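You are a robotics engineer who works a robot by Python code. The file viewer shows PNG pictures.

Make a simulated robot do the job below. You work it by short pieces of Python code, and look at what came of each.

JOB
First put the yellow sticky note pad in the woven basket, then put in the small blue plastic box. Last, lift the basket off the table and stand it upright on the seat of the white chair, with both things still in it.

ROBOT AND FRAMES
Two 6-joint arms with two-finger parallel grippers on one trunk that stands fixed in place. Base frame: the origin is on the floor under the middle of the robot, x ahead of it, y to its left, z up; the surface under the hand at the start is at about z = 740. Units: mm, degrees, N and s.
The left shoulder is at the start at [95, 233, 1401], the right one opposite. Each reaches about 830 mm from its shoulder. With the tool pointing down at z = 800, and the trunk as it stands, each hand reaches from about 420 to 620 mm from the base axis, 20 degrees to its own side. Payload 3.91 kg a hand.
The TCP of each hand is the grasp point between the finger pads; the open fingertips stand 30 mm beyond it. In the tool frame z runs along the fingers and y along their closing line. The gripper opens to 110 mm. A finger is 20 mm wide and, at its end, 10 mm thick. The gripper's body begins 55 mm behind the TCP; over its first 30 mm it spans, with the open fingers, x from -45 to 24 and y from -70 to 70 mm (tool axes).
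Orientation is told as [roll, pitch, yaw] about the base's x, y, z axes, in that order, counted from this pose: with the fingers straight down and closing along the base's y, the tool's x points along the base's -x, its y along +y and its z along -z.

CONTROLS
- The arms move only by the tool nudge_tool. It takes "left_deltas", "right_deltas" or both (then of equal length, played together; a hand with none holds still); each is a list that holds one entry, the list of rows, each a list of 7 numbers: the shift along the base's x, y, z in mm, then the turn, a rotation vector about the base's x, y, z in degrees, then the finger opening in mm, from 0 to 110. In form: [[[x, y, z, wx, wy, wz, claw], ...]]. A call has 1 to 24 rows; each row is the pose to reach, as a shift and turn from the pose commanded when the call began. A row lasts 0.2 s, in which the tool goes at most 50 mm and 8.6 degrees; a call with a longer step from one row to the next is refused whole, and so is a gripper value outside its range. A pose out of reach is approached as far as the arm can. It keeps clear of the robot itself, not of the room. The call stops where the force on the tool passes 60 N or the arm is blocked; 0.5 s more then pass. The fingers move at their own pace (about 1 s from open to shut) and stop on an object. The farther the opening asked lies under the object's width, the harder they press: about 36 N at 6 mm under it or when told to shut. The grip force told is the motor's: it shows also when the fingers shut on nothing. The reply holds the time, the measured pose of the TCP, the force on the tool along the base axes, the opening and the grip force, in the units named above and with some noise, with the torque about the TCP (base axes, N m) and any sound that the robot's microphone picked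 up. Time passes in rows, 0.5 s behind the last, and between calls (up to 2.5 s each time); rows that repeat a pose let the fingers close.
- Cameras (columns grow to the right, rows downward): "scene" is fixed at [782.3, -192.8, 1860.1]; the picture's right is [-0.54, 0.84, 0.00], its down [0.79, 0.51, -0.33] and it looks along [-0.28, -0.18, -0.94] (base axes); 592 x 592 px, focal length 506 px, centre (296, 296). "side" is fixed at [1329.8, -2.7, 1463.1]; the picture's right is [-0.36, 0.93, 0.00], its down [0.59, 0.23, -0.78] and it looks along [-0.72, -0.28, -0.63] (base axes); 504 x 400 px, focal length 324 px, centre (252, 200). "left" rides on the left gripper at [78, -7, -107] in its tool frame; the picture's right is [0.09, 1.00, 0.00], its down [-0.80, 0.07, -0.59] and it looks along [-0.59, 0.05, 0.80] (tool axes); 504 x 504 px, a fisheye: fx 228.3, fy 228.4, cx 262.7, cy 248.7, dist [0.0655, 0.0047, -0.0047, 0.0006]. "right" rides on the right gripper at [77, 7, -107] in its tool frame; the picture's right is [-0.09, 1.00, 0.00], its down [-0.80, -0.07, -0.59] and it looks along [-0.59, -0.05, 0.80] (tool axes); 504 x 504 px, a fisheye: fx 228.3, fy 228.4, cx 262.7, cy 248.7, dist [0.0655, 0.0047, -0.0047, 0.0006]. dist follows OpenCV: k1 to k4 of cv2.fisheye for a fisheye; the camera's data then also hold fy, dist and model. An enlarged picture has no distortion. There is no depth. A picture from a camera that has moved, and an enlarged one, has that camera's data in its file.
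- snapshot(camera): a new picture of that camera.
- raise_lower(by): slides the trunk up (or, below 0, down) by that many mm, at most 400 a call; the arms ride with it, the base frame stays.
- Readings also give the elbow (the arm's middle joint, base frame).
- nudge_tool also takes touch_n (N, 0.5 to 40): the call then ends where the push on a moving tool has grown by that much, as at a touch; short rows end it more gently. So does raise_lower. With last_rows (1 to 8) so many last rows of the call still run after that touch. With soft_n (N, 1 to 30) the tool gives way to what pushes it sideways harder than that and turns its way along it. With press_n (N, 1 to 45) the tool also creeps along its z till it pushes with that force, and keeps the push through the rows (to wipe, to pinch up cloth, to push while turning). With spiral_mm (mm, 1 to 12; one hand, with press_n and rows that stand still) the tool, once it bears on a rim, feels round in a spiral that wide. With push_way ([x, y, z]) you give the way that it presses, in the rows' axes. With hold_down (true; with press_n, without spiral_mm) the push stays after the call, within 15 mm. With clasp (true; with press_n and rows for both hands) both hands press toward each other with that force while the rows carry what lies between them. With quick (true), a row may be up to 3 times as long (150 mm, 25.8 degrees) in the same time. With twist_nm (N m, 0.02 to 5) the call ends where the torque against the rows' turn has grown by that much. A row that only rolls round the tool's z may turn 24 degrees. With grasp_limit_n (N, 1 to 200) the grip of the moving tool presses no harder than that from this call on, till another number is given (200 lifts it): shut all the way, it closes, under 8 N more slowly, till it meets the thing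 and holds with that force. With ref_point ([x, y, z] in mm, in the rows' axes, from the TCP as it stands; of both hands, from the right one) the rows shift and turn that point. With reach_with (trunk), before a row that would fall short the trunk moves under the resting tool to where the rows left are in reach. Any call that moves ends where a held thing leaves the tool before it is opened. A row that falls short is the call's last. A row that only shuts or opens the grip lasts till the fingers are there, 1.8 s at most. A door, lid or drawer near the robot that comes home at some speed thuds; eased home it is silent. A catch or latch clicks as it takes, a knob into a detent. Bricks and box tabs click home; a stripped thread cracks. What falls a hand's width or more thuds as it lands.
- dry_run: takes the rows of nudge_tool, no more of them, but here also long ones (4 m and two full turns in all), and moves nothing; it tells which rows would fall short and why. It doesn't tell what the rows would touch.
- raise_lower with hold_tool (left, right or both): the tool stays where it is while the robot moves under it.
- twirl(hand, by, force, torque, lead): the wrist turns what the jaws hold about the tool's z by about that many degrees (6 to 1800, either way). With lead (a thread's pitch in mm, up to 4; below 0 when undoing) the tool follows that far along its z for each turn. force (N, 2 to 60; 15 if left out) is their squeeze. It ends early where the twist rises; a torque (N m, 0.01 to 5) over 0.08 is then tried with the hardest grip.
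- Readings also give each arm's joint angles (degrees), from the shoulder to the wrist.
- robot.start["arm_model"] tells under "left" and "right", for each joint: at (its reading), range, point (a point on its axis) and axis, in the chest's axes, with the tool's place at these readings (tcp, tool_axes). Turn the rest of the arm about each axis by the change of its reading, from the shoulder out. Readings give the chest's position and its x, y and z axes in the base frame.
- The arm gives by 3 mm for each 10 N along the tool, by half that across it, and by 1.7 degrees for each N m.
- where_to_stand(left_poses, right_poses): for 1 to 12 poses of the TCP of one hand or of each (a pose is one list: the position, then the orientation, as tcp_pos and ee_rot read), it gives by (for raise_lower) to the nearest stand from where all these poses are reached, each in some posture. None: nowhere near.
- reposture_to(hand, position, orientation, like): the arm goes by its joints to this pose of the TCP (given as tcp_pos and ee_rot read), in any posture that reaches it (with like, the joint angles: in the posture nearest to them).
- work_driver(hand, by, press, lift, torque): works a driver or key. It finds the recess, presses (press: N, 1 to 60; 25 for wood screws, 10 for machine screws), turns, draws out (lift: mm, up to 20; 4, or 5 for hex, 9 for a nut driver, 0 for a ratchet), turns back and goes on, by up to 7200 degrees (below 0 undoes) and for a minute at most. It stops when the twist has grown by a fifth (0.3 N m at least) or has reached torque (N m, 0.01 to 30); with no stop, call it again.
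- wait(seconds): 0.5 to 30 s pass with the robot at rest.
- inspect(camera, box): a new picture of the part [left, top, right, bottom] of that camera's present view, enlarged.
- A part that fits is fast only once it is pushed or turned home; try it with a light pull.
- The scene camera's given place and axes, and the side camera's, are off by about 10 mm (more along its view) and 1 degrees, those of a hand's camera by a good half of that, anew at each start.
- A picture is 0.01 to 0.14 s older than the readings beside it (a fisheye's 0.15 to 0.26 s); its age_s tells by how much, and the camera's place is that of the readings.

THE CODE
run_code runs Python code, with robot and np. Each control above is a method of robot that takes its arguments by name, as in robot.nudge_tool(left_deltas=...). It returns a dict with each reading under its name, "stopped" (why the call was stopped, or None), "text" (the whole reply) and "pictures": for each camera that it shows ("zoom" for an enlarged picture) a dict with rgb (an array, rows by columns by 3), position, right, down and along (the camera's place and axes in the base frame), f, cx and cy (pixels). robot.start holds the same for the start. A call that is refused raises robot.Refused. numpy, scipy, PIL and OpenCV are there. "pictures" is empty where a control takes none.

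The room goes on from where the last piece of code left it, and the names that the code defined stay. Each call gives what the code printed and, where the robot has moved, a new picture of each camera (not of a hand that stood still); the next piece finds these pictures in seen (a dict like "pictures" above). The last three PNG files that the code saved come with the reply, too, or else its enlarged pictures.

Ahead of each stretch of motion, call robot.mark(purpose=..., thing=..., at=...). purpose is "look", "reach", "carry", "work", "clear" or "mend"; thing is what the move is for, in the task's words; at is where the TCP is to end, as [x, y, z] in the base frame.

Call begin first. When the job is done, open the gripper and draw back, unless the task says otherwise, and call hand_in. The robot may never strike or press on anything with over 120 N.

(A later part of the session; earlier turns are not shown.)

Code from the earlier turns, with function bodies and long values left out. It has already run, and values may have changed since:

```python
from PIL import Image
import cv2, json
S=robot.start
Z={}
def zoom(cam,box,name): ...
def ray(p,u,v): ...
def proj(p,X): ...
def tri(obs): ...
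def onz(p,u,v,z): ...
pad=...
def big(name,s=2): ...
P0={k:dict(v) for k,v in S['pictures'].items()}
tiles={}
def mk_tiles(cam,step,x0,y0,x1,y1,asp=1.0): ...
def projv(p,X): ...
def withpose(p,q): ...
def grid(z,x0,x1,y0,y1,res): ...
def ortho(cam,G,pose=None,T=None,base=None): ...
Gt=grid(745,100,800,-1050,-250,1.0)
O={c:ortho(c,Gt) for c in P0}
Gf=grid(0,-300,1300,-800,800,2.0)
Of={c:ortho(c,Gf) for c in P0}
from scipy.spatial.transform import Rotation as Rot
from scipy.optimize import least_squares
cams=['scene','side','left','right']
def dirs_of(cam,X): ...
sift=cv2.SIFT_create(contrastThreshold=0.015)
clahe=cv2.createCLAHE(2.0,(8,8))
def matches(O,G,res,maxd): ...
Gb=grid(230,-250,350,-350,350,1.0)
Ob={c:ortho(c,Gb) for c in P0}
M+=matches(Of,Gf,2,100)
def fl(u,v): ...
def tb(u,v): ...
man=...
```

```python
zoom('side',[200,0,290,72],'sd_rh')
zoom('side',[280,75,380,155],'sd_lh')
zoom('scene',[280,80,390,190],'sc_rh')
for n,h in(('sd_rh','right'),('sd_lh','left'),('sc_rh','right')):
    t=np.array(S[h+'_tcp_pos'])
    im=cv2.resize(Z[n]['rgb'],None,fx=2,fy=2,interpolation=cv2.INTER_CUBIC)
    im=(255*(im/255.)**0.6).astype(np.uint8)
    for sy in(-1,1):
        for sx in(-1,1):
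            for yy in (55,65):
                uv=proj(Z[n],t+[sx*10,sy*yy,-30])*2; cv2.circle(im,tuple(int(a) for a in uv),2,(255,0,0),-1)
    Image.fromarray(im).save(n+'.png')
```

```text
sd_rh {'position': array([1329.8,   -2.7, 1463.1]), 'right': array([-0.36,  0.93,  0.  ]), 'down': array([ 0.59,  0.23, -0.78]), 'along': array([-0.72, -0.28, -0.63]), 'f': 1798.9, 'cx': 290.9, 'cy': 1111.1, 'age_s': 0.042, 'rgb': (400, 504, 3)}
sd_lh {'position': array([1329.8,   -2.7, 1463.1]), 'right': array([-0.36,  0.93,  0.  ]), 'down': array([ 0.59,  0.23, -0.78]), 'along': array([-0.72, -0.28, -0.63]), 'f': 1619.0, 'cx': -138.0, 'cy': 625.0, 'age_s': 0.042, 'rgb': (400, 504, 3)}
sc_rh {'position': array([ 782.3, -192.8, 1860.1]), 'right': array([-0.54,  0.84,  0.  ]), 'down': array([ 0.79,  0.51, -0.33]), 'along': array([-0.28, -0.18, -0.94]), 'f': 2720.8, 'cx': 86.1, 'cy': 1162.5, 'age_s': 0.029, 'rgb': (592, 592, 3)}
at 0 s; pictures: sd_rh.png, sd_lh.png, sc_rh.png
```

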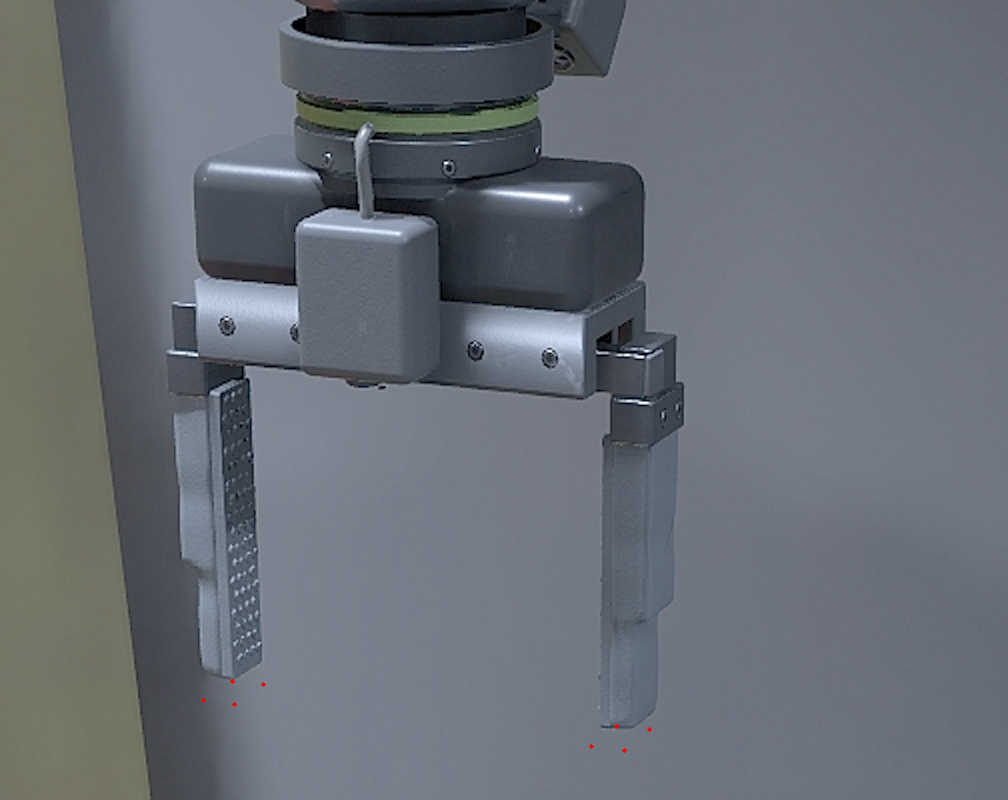

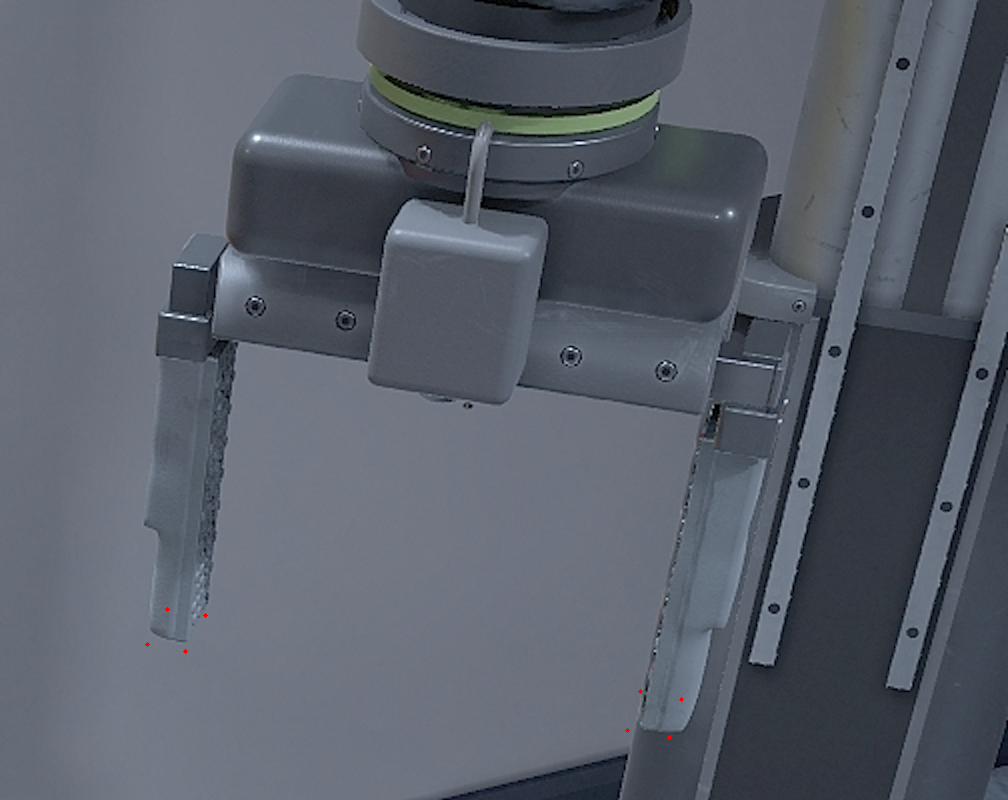

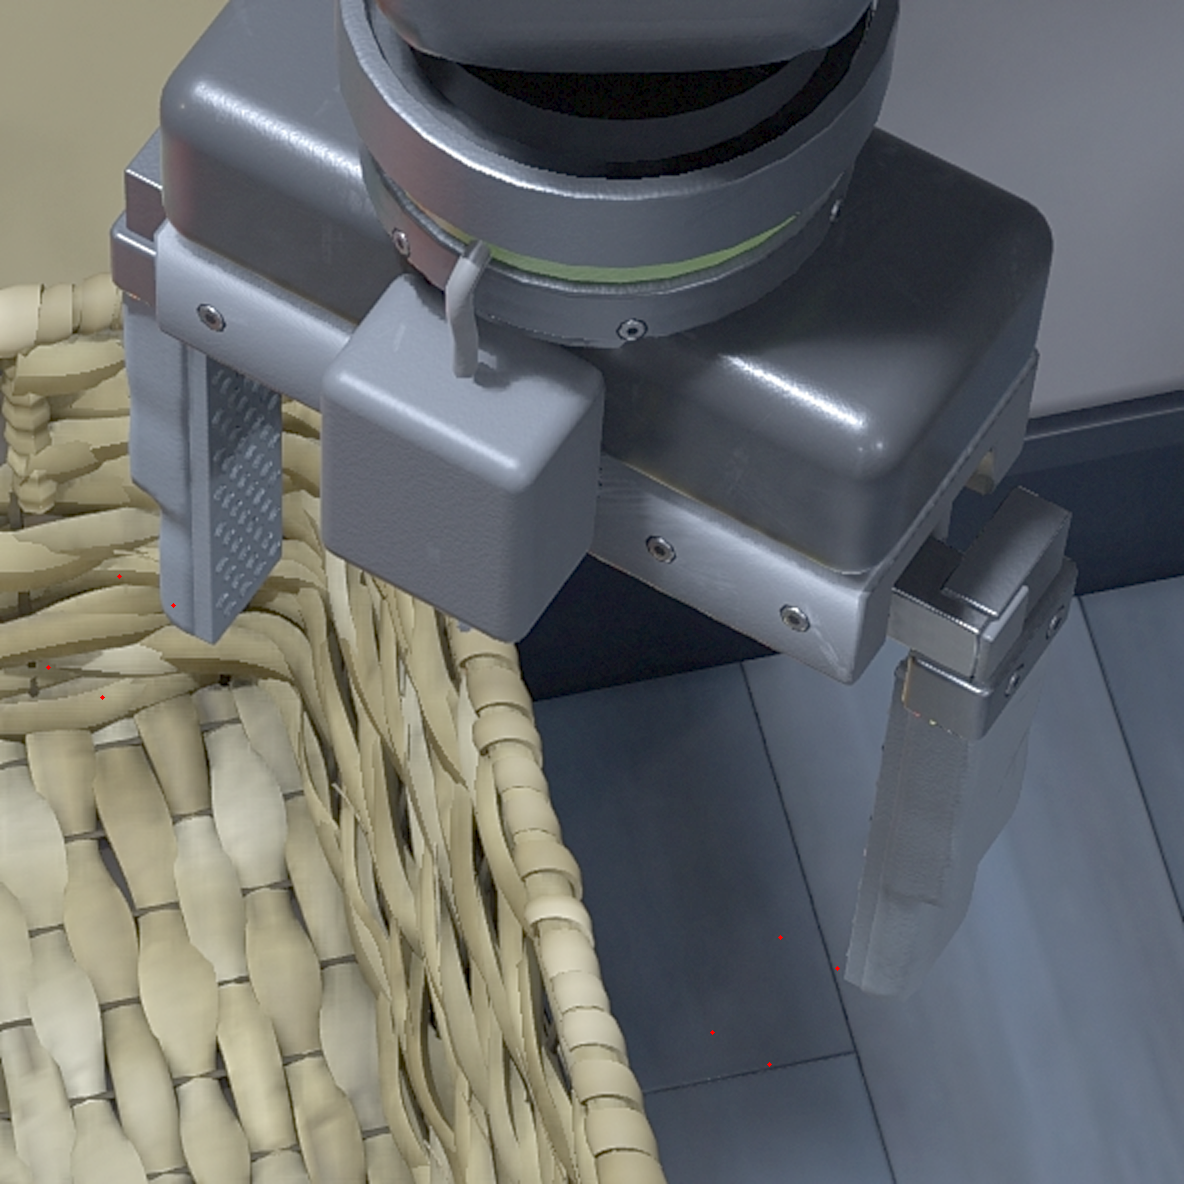

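```python
tr=np.array(S['right_tcp_pos']);tl=np.array(S['left_tcp_pos'])
anch=[('side',ray(Z['sd_rh'],231/2,679/2)[1],tr+[10,-55,-30]),('side',ray(Z['sd_rh'],600/2,726/2)[1],tr+[10,55,-30]),
('side',ray(Z['sd_lh'],186/2,641/2)[1],tl+[10,-55,-30]),('side',ray(Z['sd_lh'],640/2,730/2)[1],tl+[10,55,-30]),
('scene',ray(Z['sc_rh'],213/2,644/2)[1],tr+[10,-55,-30]),('scene',ray(Z['sc_rh'],845/2,979/2)[1],tr+[10,55,-30]),
('right',dirs_of('right',tb(1180,1118)),tr+[-10,-55,-30]),('right',dirs_of('right',fl(1191,1378)),tr+[-10,55,-30]),
('left',dirs_of('left',fl(99,1520)),tl+[-10,-55,-30]),('left',dirs_of('left',fl(619,1515)),tl+[-10,55,-30])]
def bs(u,v): return np.array([-250+(v%600),-350+(u%700),230.])
pts=[] # (obs dict cam->dir, kind)
for o,_ in man: pts.append(({c:dirs_of(c,X) for c,X in o.items()},'floor'))
for k,o in pad.items(): pts.append(({dict(sc_pad='scene',sd_pad='side',l_pad='left',r_pad='right')[c]:ray(Z[c],*uv)[1] for c,uv in o.items()},'pad'+k))
pts.append(({c:dirs_of(c,X) for c,X in dict(scene=bs(286,388),side=bs(944,404),left=bs(243,1014),right=bs(952,1022)).items()},'slotR'))
pts.append(({c:dirs_of(c,X) for c,X in dict(side=bs(1147,406),left=bs(448,1012),right=bs(1154.5,1021.5)).items()},'slotL'))
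pts.append(({c:dirs_of(c,X) for c,X in dict(scene=bs(195,125),side=bs(854,140),right=bs(863,762.5)).items()},'btn'))
Ma=np.array([cams.index(m[0]) for m in M]);Mb=np.array([cams.index(m[1]) for m in M]);Da=np.array([m[2] for m in M]);Db=np.array([m[3] for m in M])
C0=np.array([P0[c]['position'] for c in cams])
def unpack(x):
    x=x.reshape(4,6);return C0+x[:,:3],np.array([Rot.from_rotvec(np.radians(r)).as_matrix() for r in x[:,3:]])
def tri2(o,C,R):
    A=np.zeros((3,3));b=np.zeros(3);L=[]
    for c,d in o.items():
        i=cams.index(c);d=R[i]@d;Mm=np.eye(3)-np.outer(d,d);A+=Mm;b+=Mm@C[i];L.append((Mm,C[i]))
    X=np.linalg.solve(A,b);return X,np.concatenate([Mm@(X-c) for Mm,c in L])
def epi(C,R):
    da=np.einsum('nij,nj->ni',R[Ma],Da);db=np.einsum('nij,nj->ni',R[Mb],Db);n=np.cross(da,db);n/=np.linalg.norm(n,axis=1)[:,None]
    return np.sum(n*(C[Ma]-C[Mb]),1)
def res(x,sc):
    C,R=unpack(x);r=[(x.reshape(4,6)/np.array([[10]*3+[1]*3]*2+[[5]*3+[.6]*3]*2)).ravel()]
    e=epi(C,R)/sc; r.append(np.sign(e)*np.sqrt(np.log1p(e**2)))
    for c,d,X in anch:
        i=cams.index(c);d=R[i]@d;v=X-C[i];r.append((v-d*(d@v))/1.5)
    D={}
    for o,k in pts:
        X,e=tri2(o,C,R);r.append(e/(2 if k=='floor' else .7));D[k]=X
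        if k=='floor': r.append([X[2]/4])
    r.append([(D['slotR'][1]+D['slotL'][1])/2/2,(D['slotR'][0]-D['slotL'][0])/1.5])
    return np.concatenate(r)
x=np.zeros(24)
for sc in(10,3,1): x=least_squares(res,x,args=(sc,)).x
print(x.reshape(4,6));C,R=unpack(x);print('median epi',np.median(abs(epi(C,R))))
for o,k in pts: X,e=tri2(o,C,R);print(k,X,abs(e).max())
for c,d,X in anch:
    i=cams.index(c);d=R[i]@d;v=X-C[i];print(c,v-d*(d@v))
PC={c:dict(position=C[i],right=R[i]@P0[c]['right'],down=R[i]@P0[c]['down'],along=R[i]@P0[c]['along']) for i,c in enumerate(cams)}
# heights of matched points
e=epi(C,R);XX=np.array([tri2({m[0]:m[2],m[1]:m[3]},C,R)[0] for m,ee in zip(M,e) if abs(ee)<0.7])
print(np.histogram(XX[:,2],bins=np.arange(728,780,2)))
print(np.histogram(XX[:,2],bins=np.arange(-20,22,4)))
```

```text
[[ 62.45  42.27  47.52  -3.83   0.54  -1.5 ]
 [ 58.8   11.37  -2.73  -1.08   0.06  -0.57]
 [ 13.89  24.59 -30.99  -2.59   2.    -1.29]
 [ -7.63   8.01  19.86  -2.85   2.03  -0.86]]
median epi 2.8566427865346427
floor [645.78 152.75 120.38] 76.39852486904545
floor [693.52  49.18 201.01] 43.60529212926485
padA [ 511.38 -573.18  699.74] 2.685654474999014
padB [ 414.47 -473.02  700.36] 2.2688281106430024
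padC [ 474.63 -415.3   695.41] 3.667912727998173
padD [ 570.65 -514.98  696.44] 4.803816947803853
slotR [ 120.27 -115.07  136.52] 8.477860423952134
slotL [120.21 102.65 130.86] 3.2428034100470686
btn [-169.34 -205.38  134.27] 4.107391812809215
side [-4.64  9.11  0.69]
side [-2.18  1.65  5.11]
side [-11.02  -1.36  20.94]
side [-13.09 -11.54  25.08]
scene [  9.53  11.29 -11.53]
scene [ 7.34 -1.59 -4.36]
right [ 9.61 12.22 -2.31]
right [8.24 2.32 3.97]
left [ -2.47 -18.85   7.69]
left [ 1.98 -2.62 -0.09]
(array([1, 2, 2, 0, 0, 2, 0, 0, 0, 0, 0, 0, 0, 0, 1, 0, 0, 1, 0, 0, 0, 0,
       0, 0, 0]), array([728, 730, 732, 734, 736, 738, 740, 742, 744, 746, 748, 750, 752,
       754, 756, 758, 760, 762, 764, 766, 768, 770, 772, 774, 776, 778]))
(array([0, 0, 0, 0, 0, 0, 0, 0, 0, 0]), array([-20, -16, -12,  -8,  -4,   0,   4,   8,  12,  16,  20]))
at 0 s; pictures: none, as the robot has not moved
```

```python
pts=[p for p in pts if p[1]!='floor']
x=np.zeros(24)
for sc in(10,3,1): x=least_squares(res,x,args=(sc,)).x
print(x.reshape(4,6));C,R=unpack(x);print('median epi',np.median(abs(epi(C,R))))
for o,k in pts: X,e=tri2(o,C,R);print(k,X,abs(e).max())
for c,d,X in anch:
    i=cams.index(c);d=R[i]@d;v=X-C[i];print(c,v-d*(d@v))
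PC={c:dict(position=C[i],right=R[i]@P0[c]['right'],down=R[i]@P0[c]['down'],along=R[i]@P0[c]['along']) for i,c in enumerate(cams)}
e=epi(C,R);XX=np.array([tri2({m[0]:m[2],m[1]:m[3]},C,R)[0] for m,ee in zip(M,e) if abs(ee)<0.7])
print(np.histogram(XX[:,2],bins=np.arange(728,780,2)))
print(np.histogram(XX[:,2],bins=np.arange(-20,22,4)))
```

```text
[[  3.27  -1.43 -12.39  -1.05  -0.59  -0.01]
 [ -9.43  -4.69  -6.15   0.65   0.07   0.21]
 [ -1.36   4.76  -7.79   0.1   -0.07  -0.41]
 [  1.16   5.81   6.59   0.02  -0.12  -0.06]]
median epi 0.268078590046791
padA [ 520.21 -529.92  742.64] 0.250910029376615
padB [ 430.24 -440.45  745.15] 0.3359757036831279
padC [ 484.22 -387.05  743.5 ] 0.4334537433540915
padD [ 573.49 -476.17  742.71] 0.3858280134627885
slotR [177.69 -98.48 259.81] 0.4105202592292115
slotL [177.63  98.72 260.86] 0.11837094464997007
btn [ -75.19 -186.43  262.2 ] 0.25160869836479677
side [-0.77  1.09  0.72]
side [ 0.14 -0.89  0.61]
side [ 0.23  1.21 -0.88]
side [ 0.15 -0.44 -0.23]
scene [-0.22  0.67 -0.14]
scene [ 0.15 -0.86  0.13]
right [-0.35  0.07 -0.2 ]
right [-0.09 -0.36 -0.15]
left [ 0.27  1.   -0.28]
left [ 0.34 -0.61 -0.1 ]
(array([  0,   0,   0,   0,   2, 209,  84,  16,  42,  57,  38,  15,  34,
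        30,  20,   6,   9,   3,   0,   1,   0,   0,   1,   0,   0]), array([728, 730, 732, 734, 736, 738, 740, 742, 744, 746, 748, 750, 752,
       754, 756, 758, 760, 762, 764, 766, 768, 770, 772, 774, 776, 778]))
(array([  1,   4,   7,  18,  59, 167,  27,  10,   1,   4]), array([-20, -16, -12,  -8,  -4,   0,   4,   8,  12,  16,  20]))
at 0 s; pictures: none, as the robot has not moved
```

```python
CAMOF={'sc':'scene','sd':'side','l':'left','r':'right'}
def ZC(n): return withpose(Z[n],PC[CAMOF[n.split('_')[0]]])
for nm,a,b in [('farL',(66,112),(96,92)),('nearL',(140,500),(161,216)),('nearR',(503,430),(389,168))]:
    print(nm,tri([(ZC('sc_basket'),*a),(ZC('sd_basket'),*b)]))
U=np.array([1,1,0])/2**.5; V=np.array([-1,1,0])/2**.5
def gridr(z,u0,u1,v0,v1,res):
    vv,uu=np.meshgrid(np.arange(v0,v1,res),np.arange(u0,u1,res))
    return uu[...,None]*U+vv[...,None]*V+np.array([0,0,z])
def ticks(im,u0,v0,res,st=50):
    im=im.copy();H,W=im.shape[:2]
    for u in range(int(np.ceil(u0/st))*st,int(u0+H*res),st):
        for v in range(int(np.ceil(v0/st))*st,int(v0+W*res),st):
            cv2.drawMarker(im,(int((v-v0)/res),int((u-u0)/res)),(255,0,0),cv2.MARKER_CROSS,7,1)
        cv2.putText(im,str(u),(2,int((u-u0)/res)+4),0,.4,(0,255,255),1)
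    for v in range(int(np.ceil(v0/st))*st,int(v0+W*res),st): cv2.putText(im,str(v),(int((v-v0)/res)-15,12),0,.4,(0,255,255),1)
    return im
G=gridr(880,-450,0,-860,-500,.6)
Image.fromarray(np.hstack([ticks(ortho(c,G,PC[c]),-450,-860,.6) for c in('scene','side','right')])).save('rim.png')
G=gridr(755,-30,130,-880,-720,.3)
o=[ticks(ortho(c,G,PC[c]),-30,-880,.3,20) for c in cams]
Image.fromarray(np.vstack([np.hstack(o[:2]),np.hstack(o[2:])])).save('box.png')
```

```text
farL (array([ 263.12, -810.66,  858.92]), array([0.39, 0.39]))
nearL (array([ 497.01, -576.34,  862.53]), array([1.22, 1.22]))
nearR (array([ 319.69, -391.41,  867.32]), array([0.38, 0.38]))
at 0 s; pictures: rim.png, box.png
```

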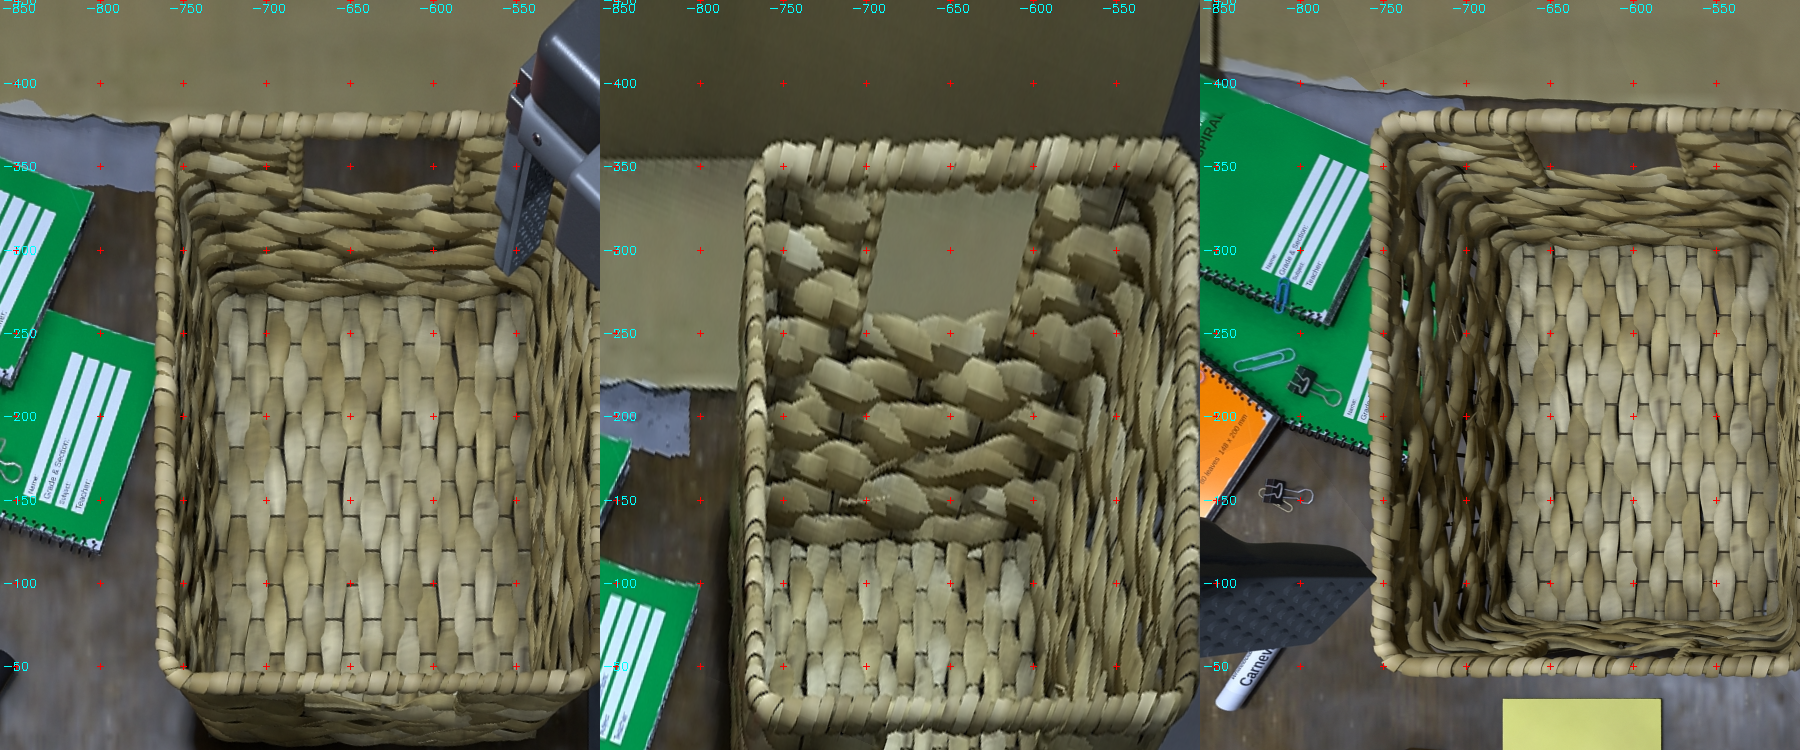

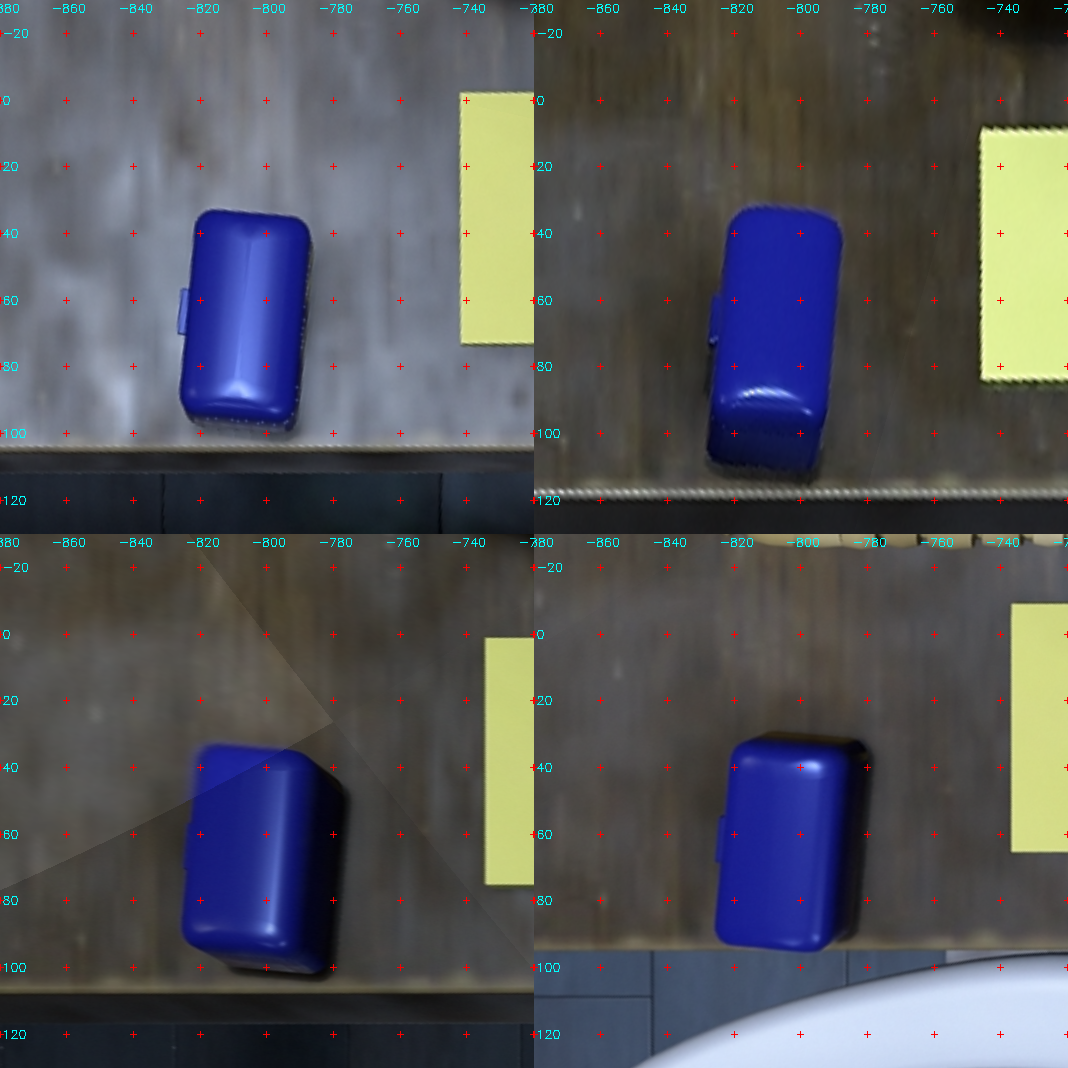

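```python
G=gridr(860,-450,0,-810,-450,.6)
Image.fromarray(np.hstack([ticks(ortho(c,G,PC[c]),-450,-810,.6) for c in('scene','side','right')])).save('rim.png')
G=gridr(450,50,750,-900,-200,1)
o=[ticks(ortho(c,G,PC[c]),50,-900,1) for c in cams]
Image.fromarray(np.vstack([np.hstack(o[:2]),np.hstack(o[2:])])).save('seat.png')
G=gridr(680,50,750,-900,-200,1)
o=[ticks(ortho(c,G,PC[c]),50,-900,1) for c in cams]
Image.fromarray(np.vstack([np.hstack(o[:2]),np.hstack(o[2:])])).save('arms.png')
```

```text
at 0 s; pictures: rim.png, seat.png, arms.png
```

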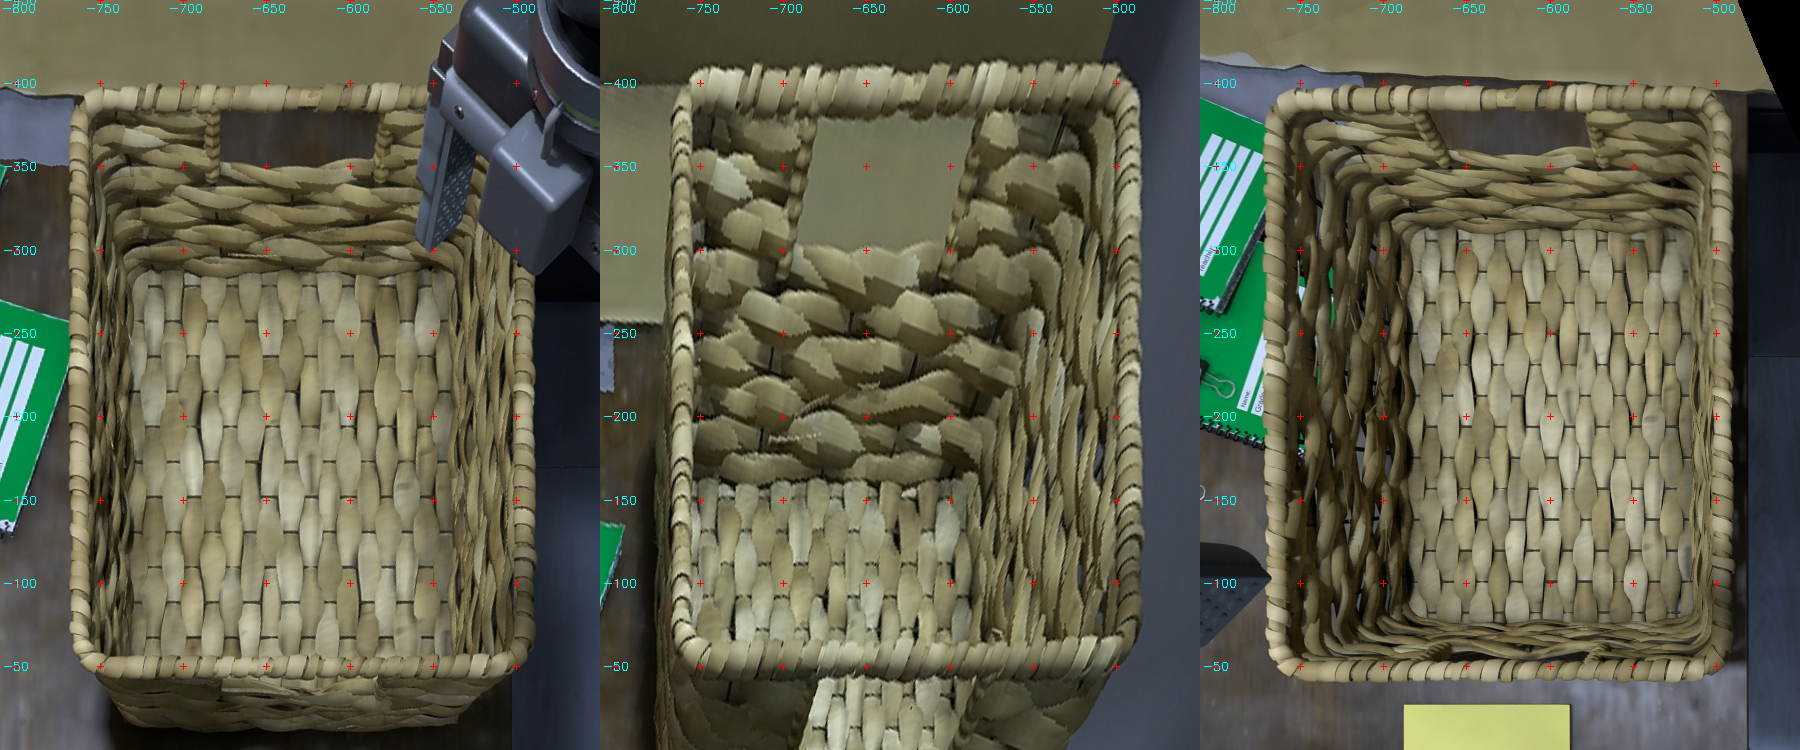

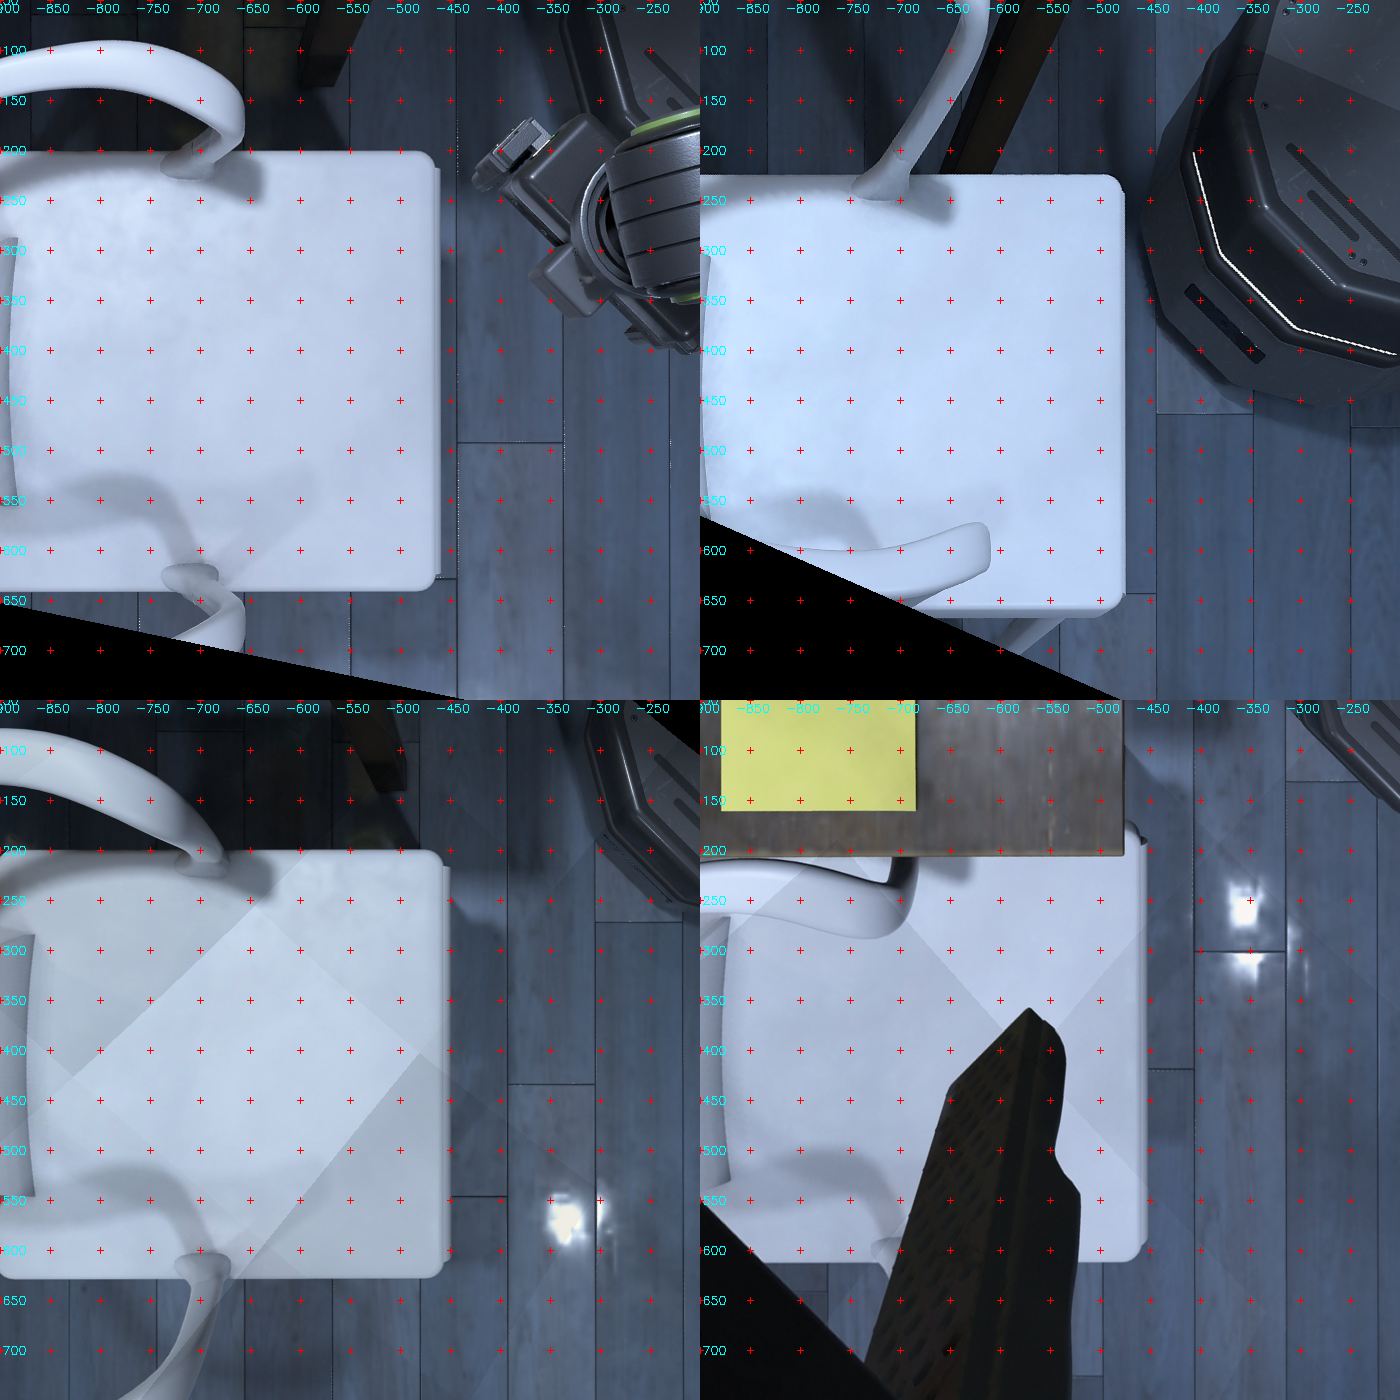

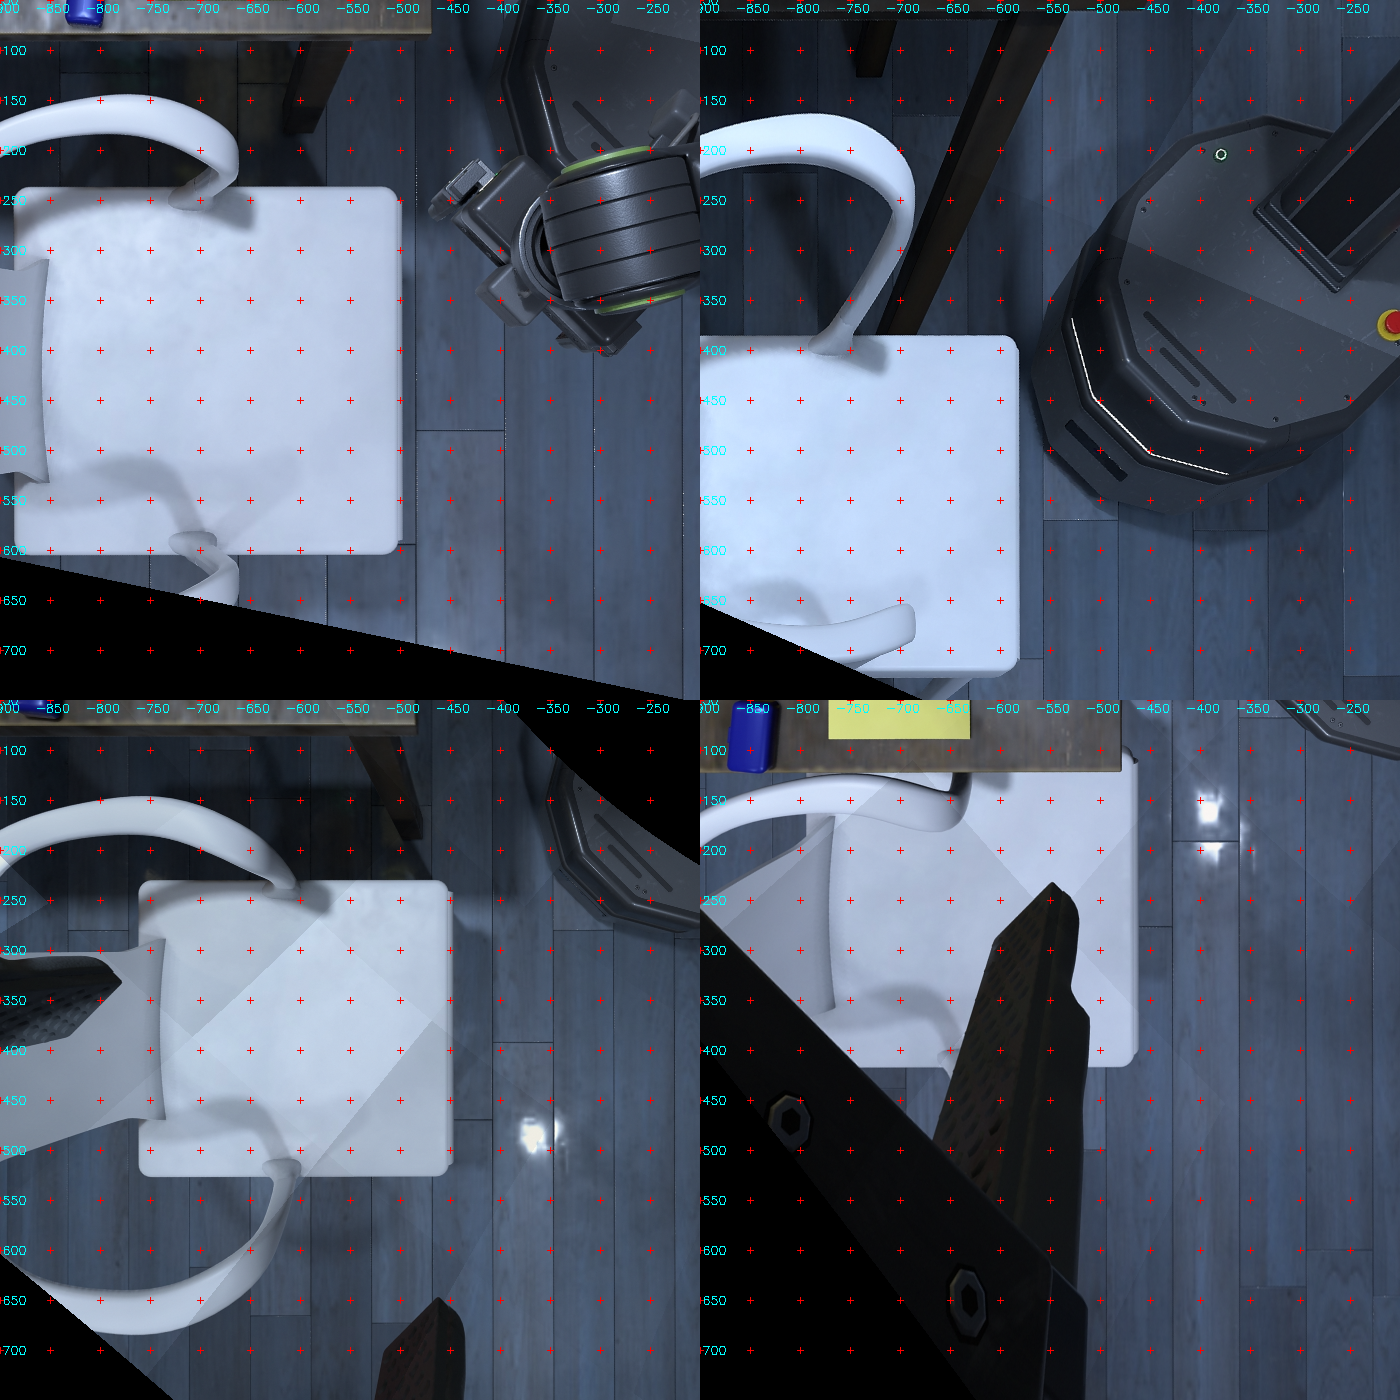

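```python
G=gridr(412,100,750,-1000,-350,1)
o=[ticks(ortho(c,G,PC[c]),100,-1000,1) for c in cams]
Image.fromarray(np.vstack([np.hstack(o[:2]),np.hstack(o[2:])])).save('seat.png')
G=gridr(745,-450,0,-810,-450,.6)
Image.fromarray(np.hstack([ticks(ortho(c,G,PC[c]),-450,-810,.6) for c in('scene','side','right')])).save('bot.png')
def W(u,v,z): return u*U+v*V+np.array([0,0,z])
def uvz(X): return np.array([X@U,X@V,X[2]])
Q=np.array([uvz(X) for X in XX]); m=(Q[:,0]>-350)&(Q[:,0]<-90)&(Q[:,1]>-720)&(Q[:,1]<-540)
print('basket floor',np.percentile(Q[m,2],[5,25,50,75,95]))
print('shoulders',uvz(np.array([95,233,1401.])),uvz(np.array([95,-233,1401.])))
for nm,p in dict(pad=W(30.8,-679,770),box=W(64,-806,773),bc=W(-221,-629,800),near=W(-221,-497,850),far=W(-221,-762,850),h1=W(-50,-629,850),h2=W(-392,-629,850),seat=W(420,-680,412)).items(): print(nm,p)
```

```text
basket floor [745.12 745.69 746.52 747.81 749.13]
shoulders [ 231.93   97.58 1401.  ] [ -97.58 -231.93 1401.  ]
pad [ 501.9  -458.35  770.  ]
box [ 615.18 -524.67  773.  ]
bc [ 288.5  -601.04  800.  ]
near [ 195.16 -507.7   850.  ]
far [ 382.54 -695.09  850.  ]
h1 [ 409.41 -480.13  850.  ]
h2 [ 167.58 -721.96  850.  ]
seat [ 777.82 -183.85  412.  ]
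at 0 s; pictures: seat.png, bot.png
```

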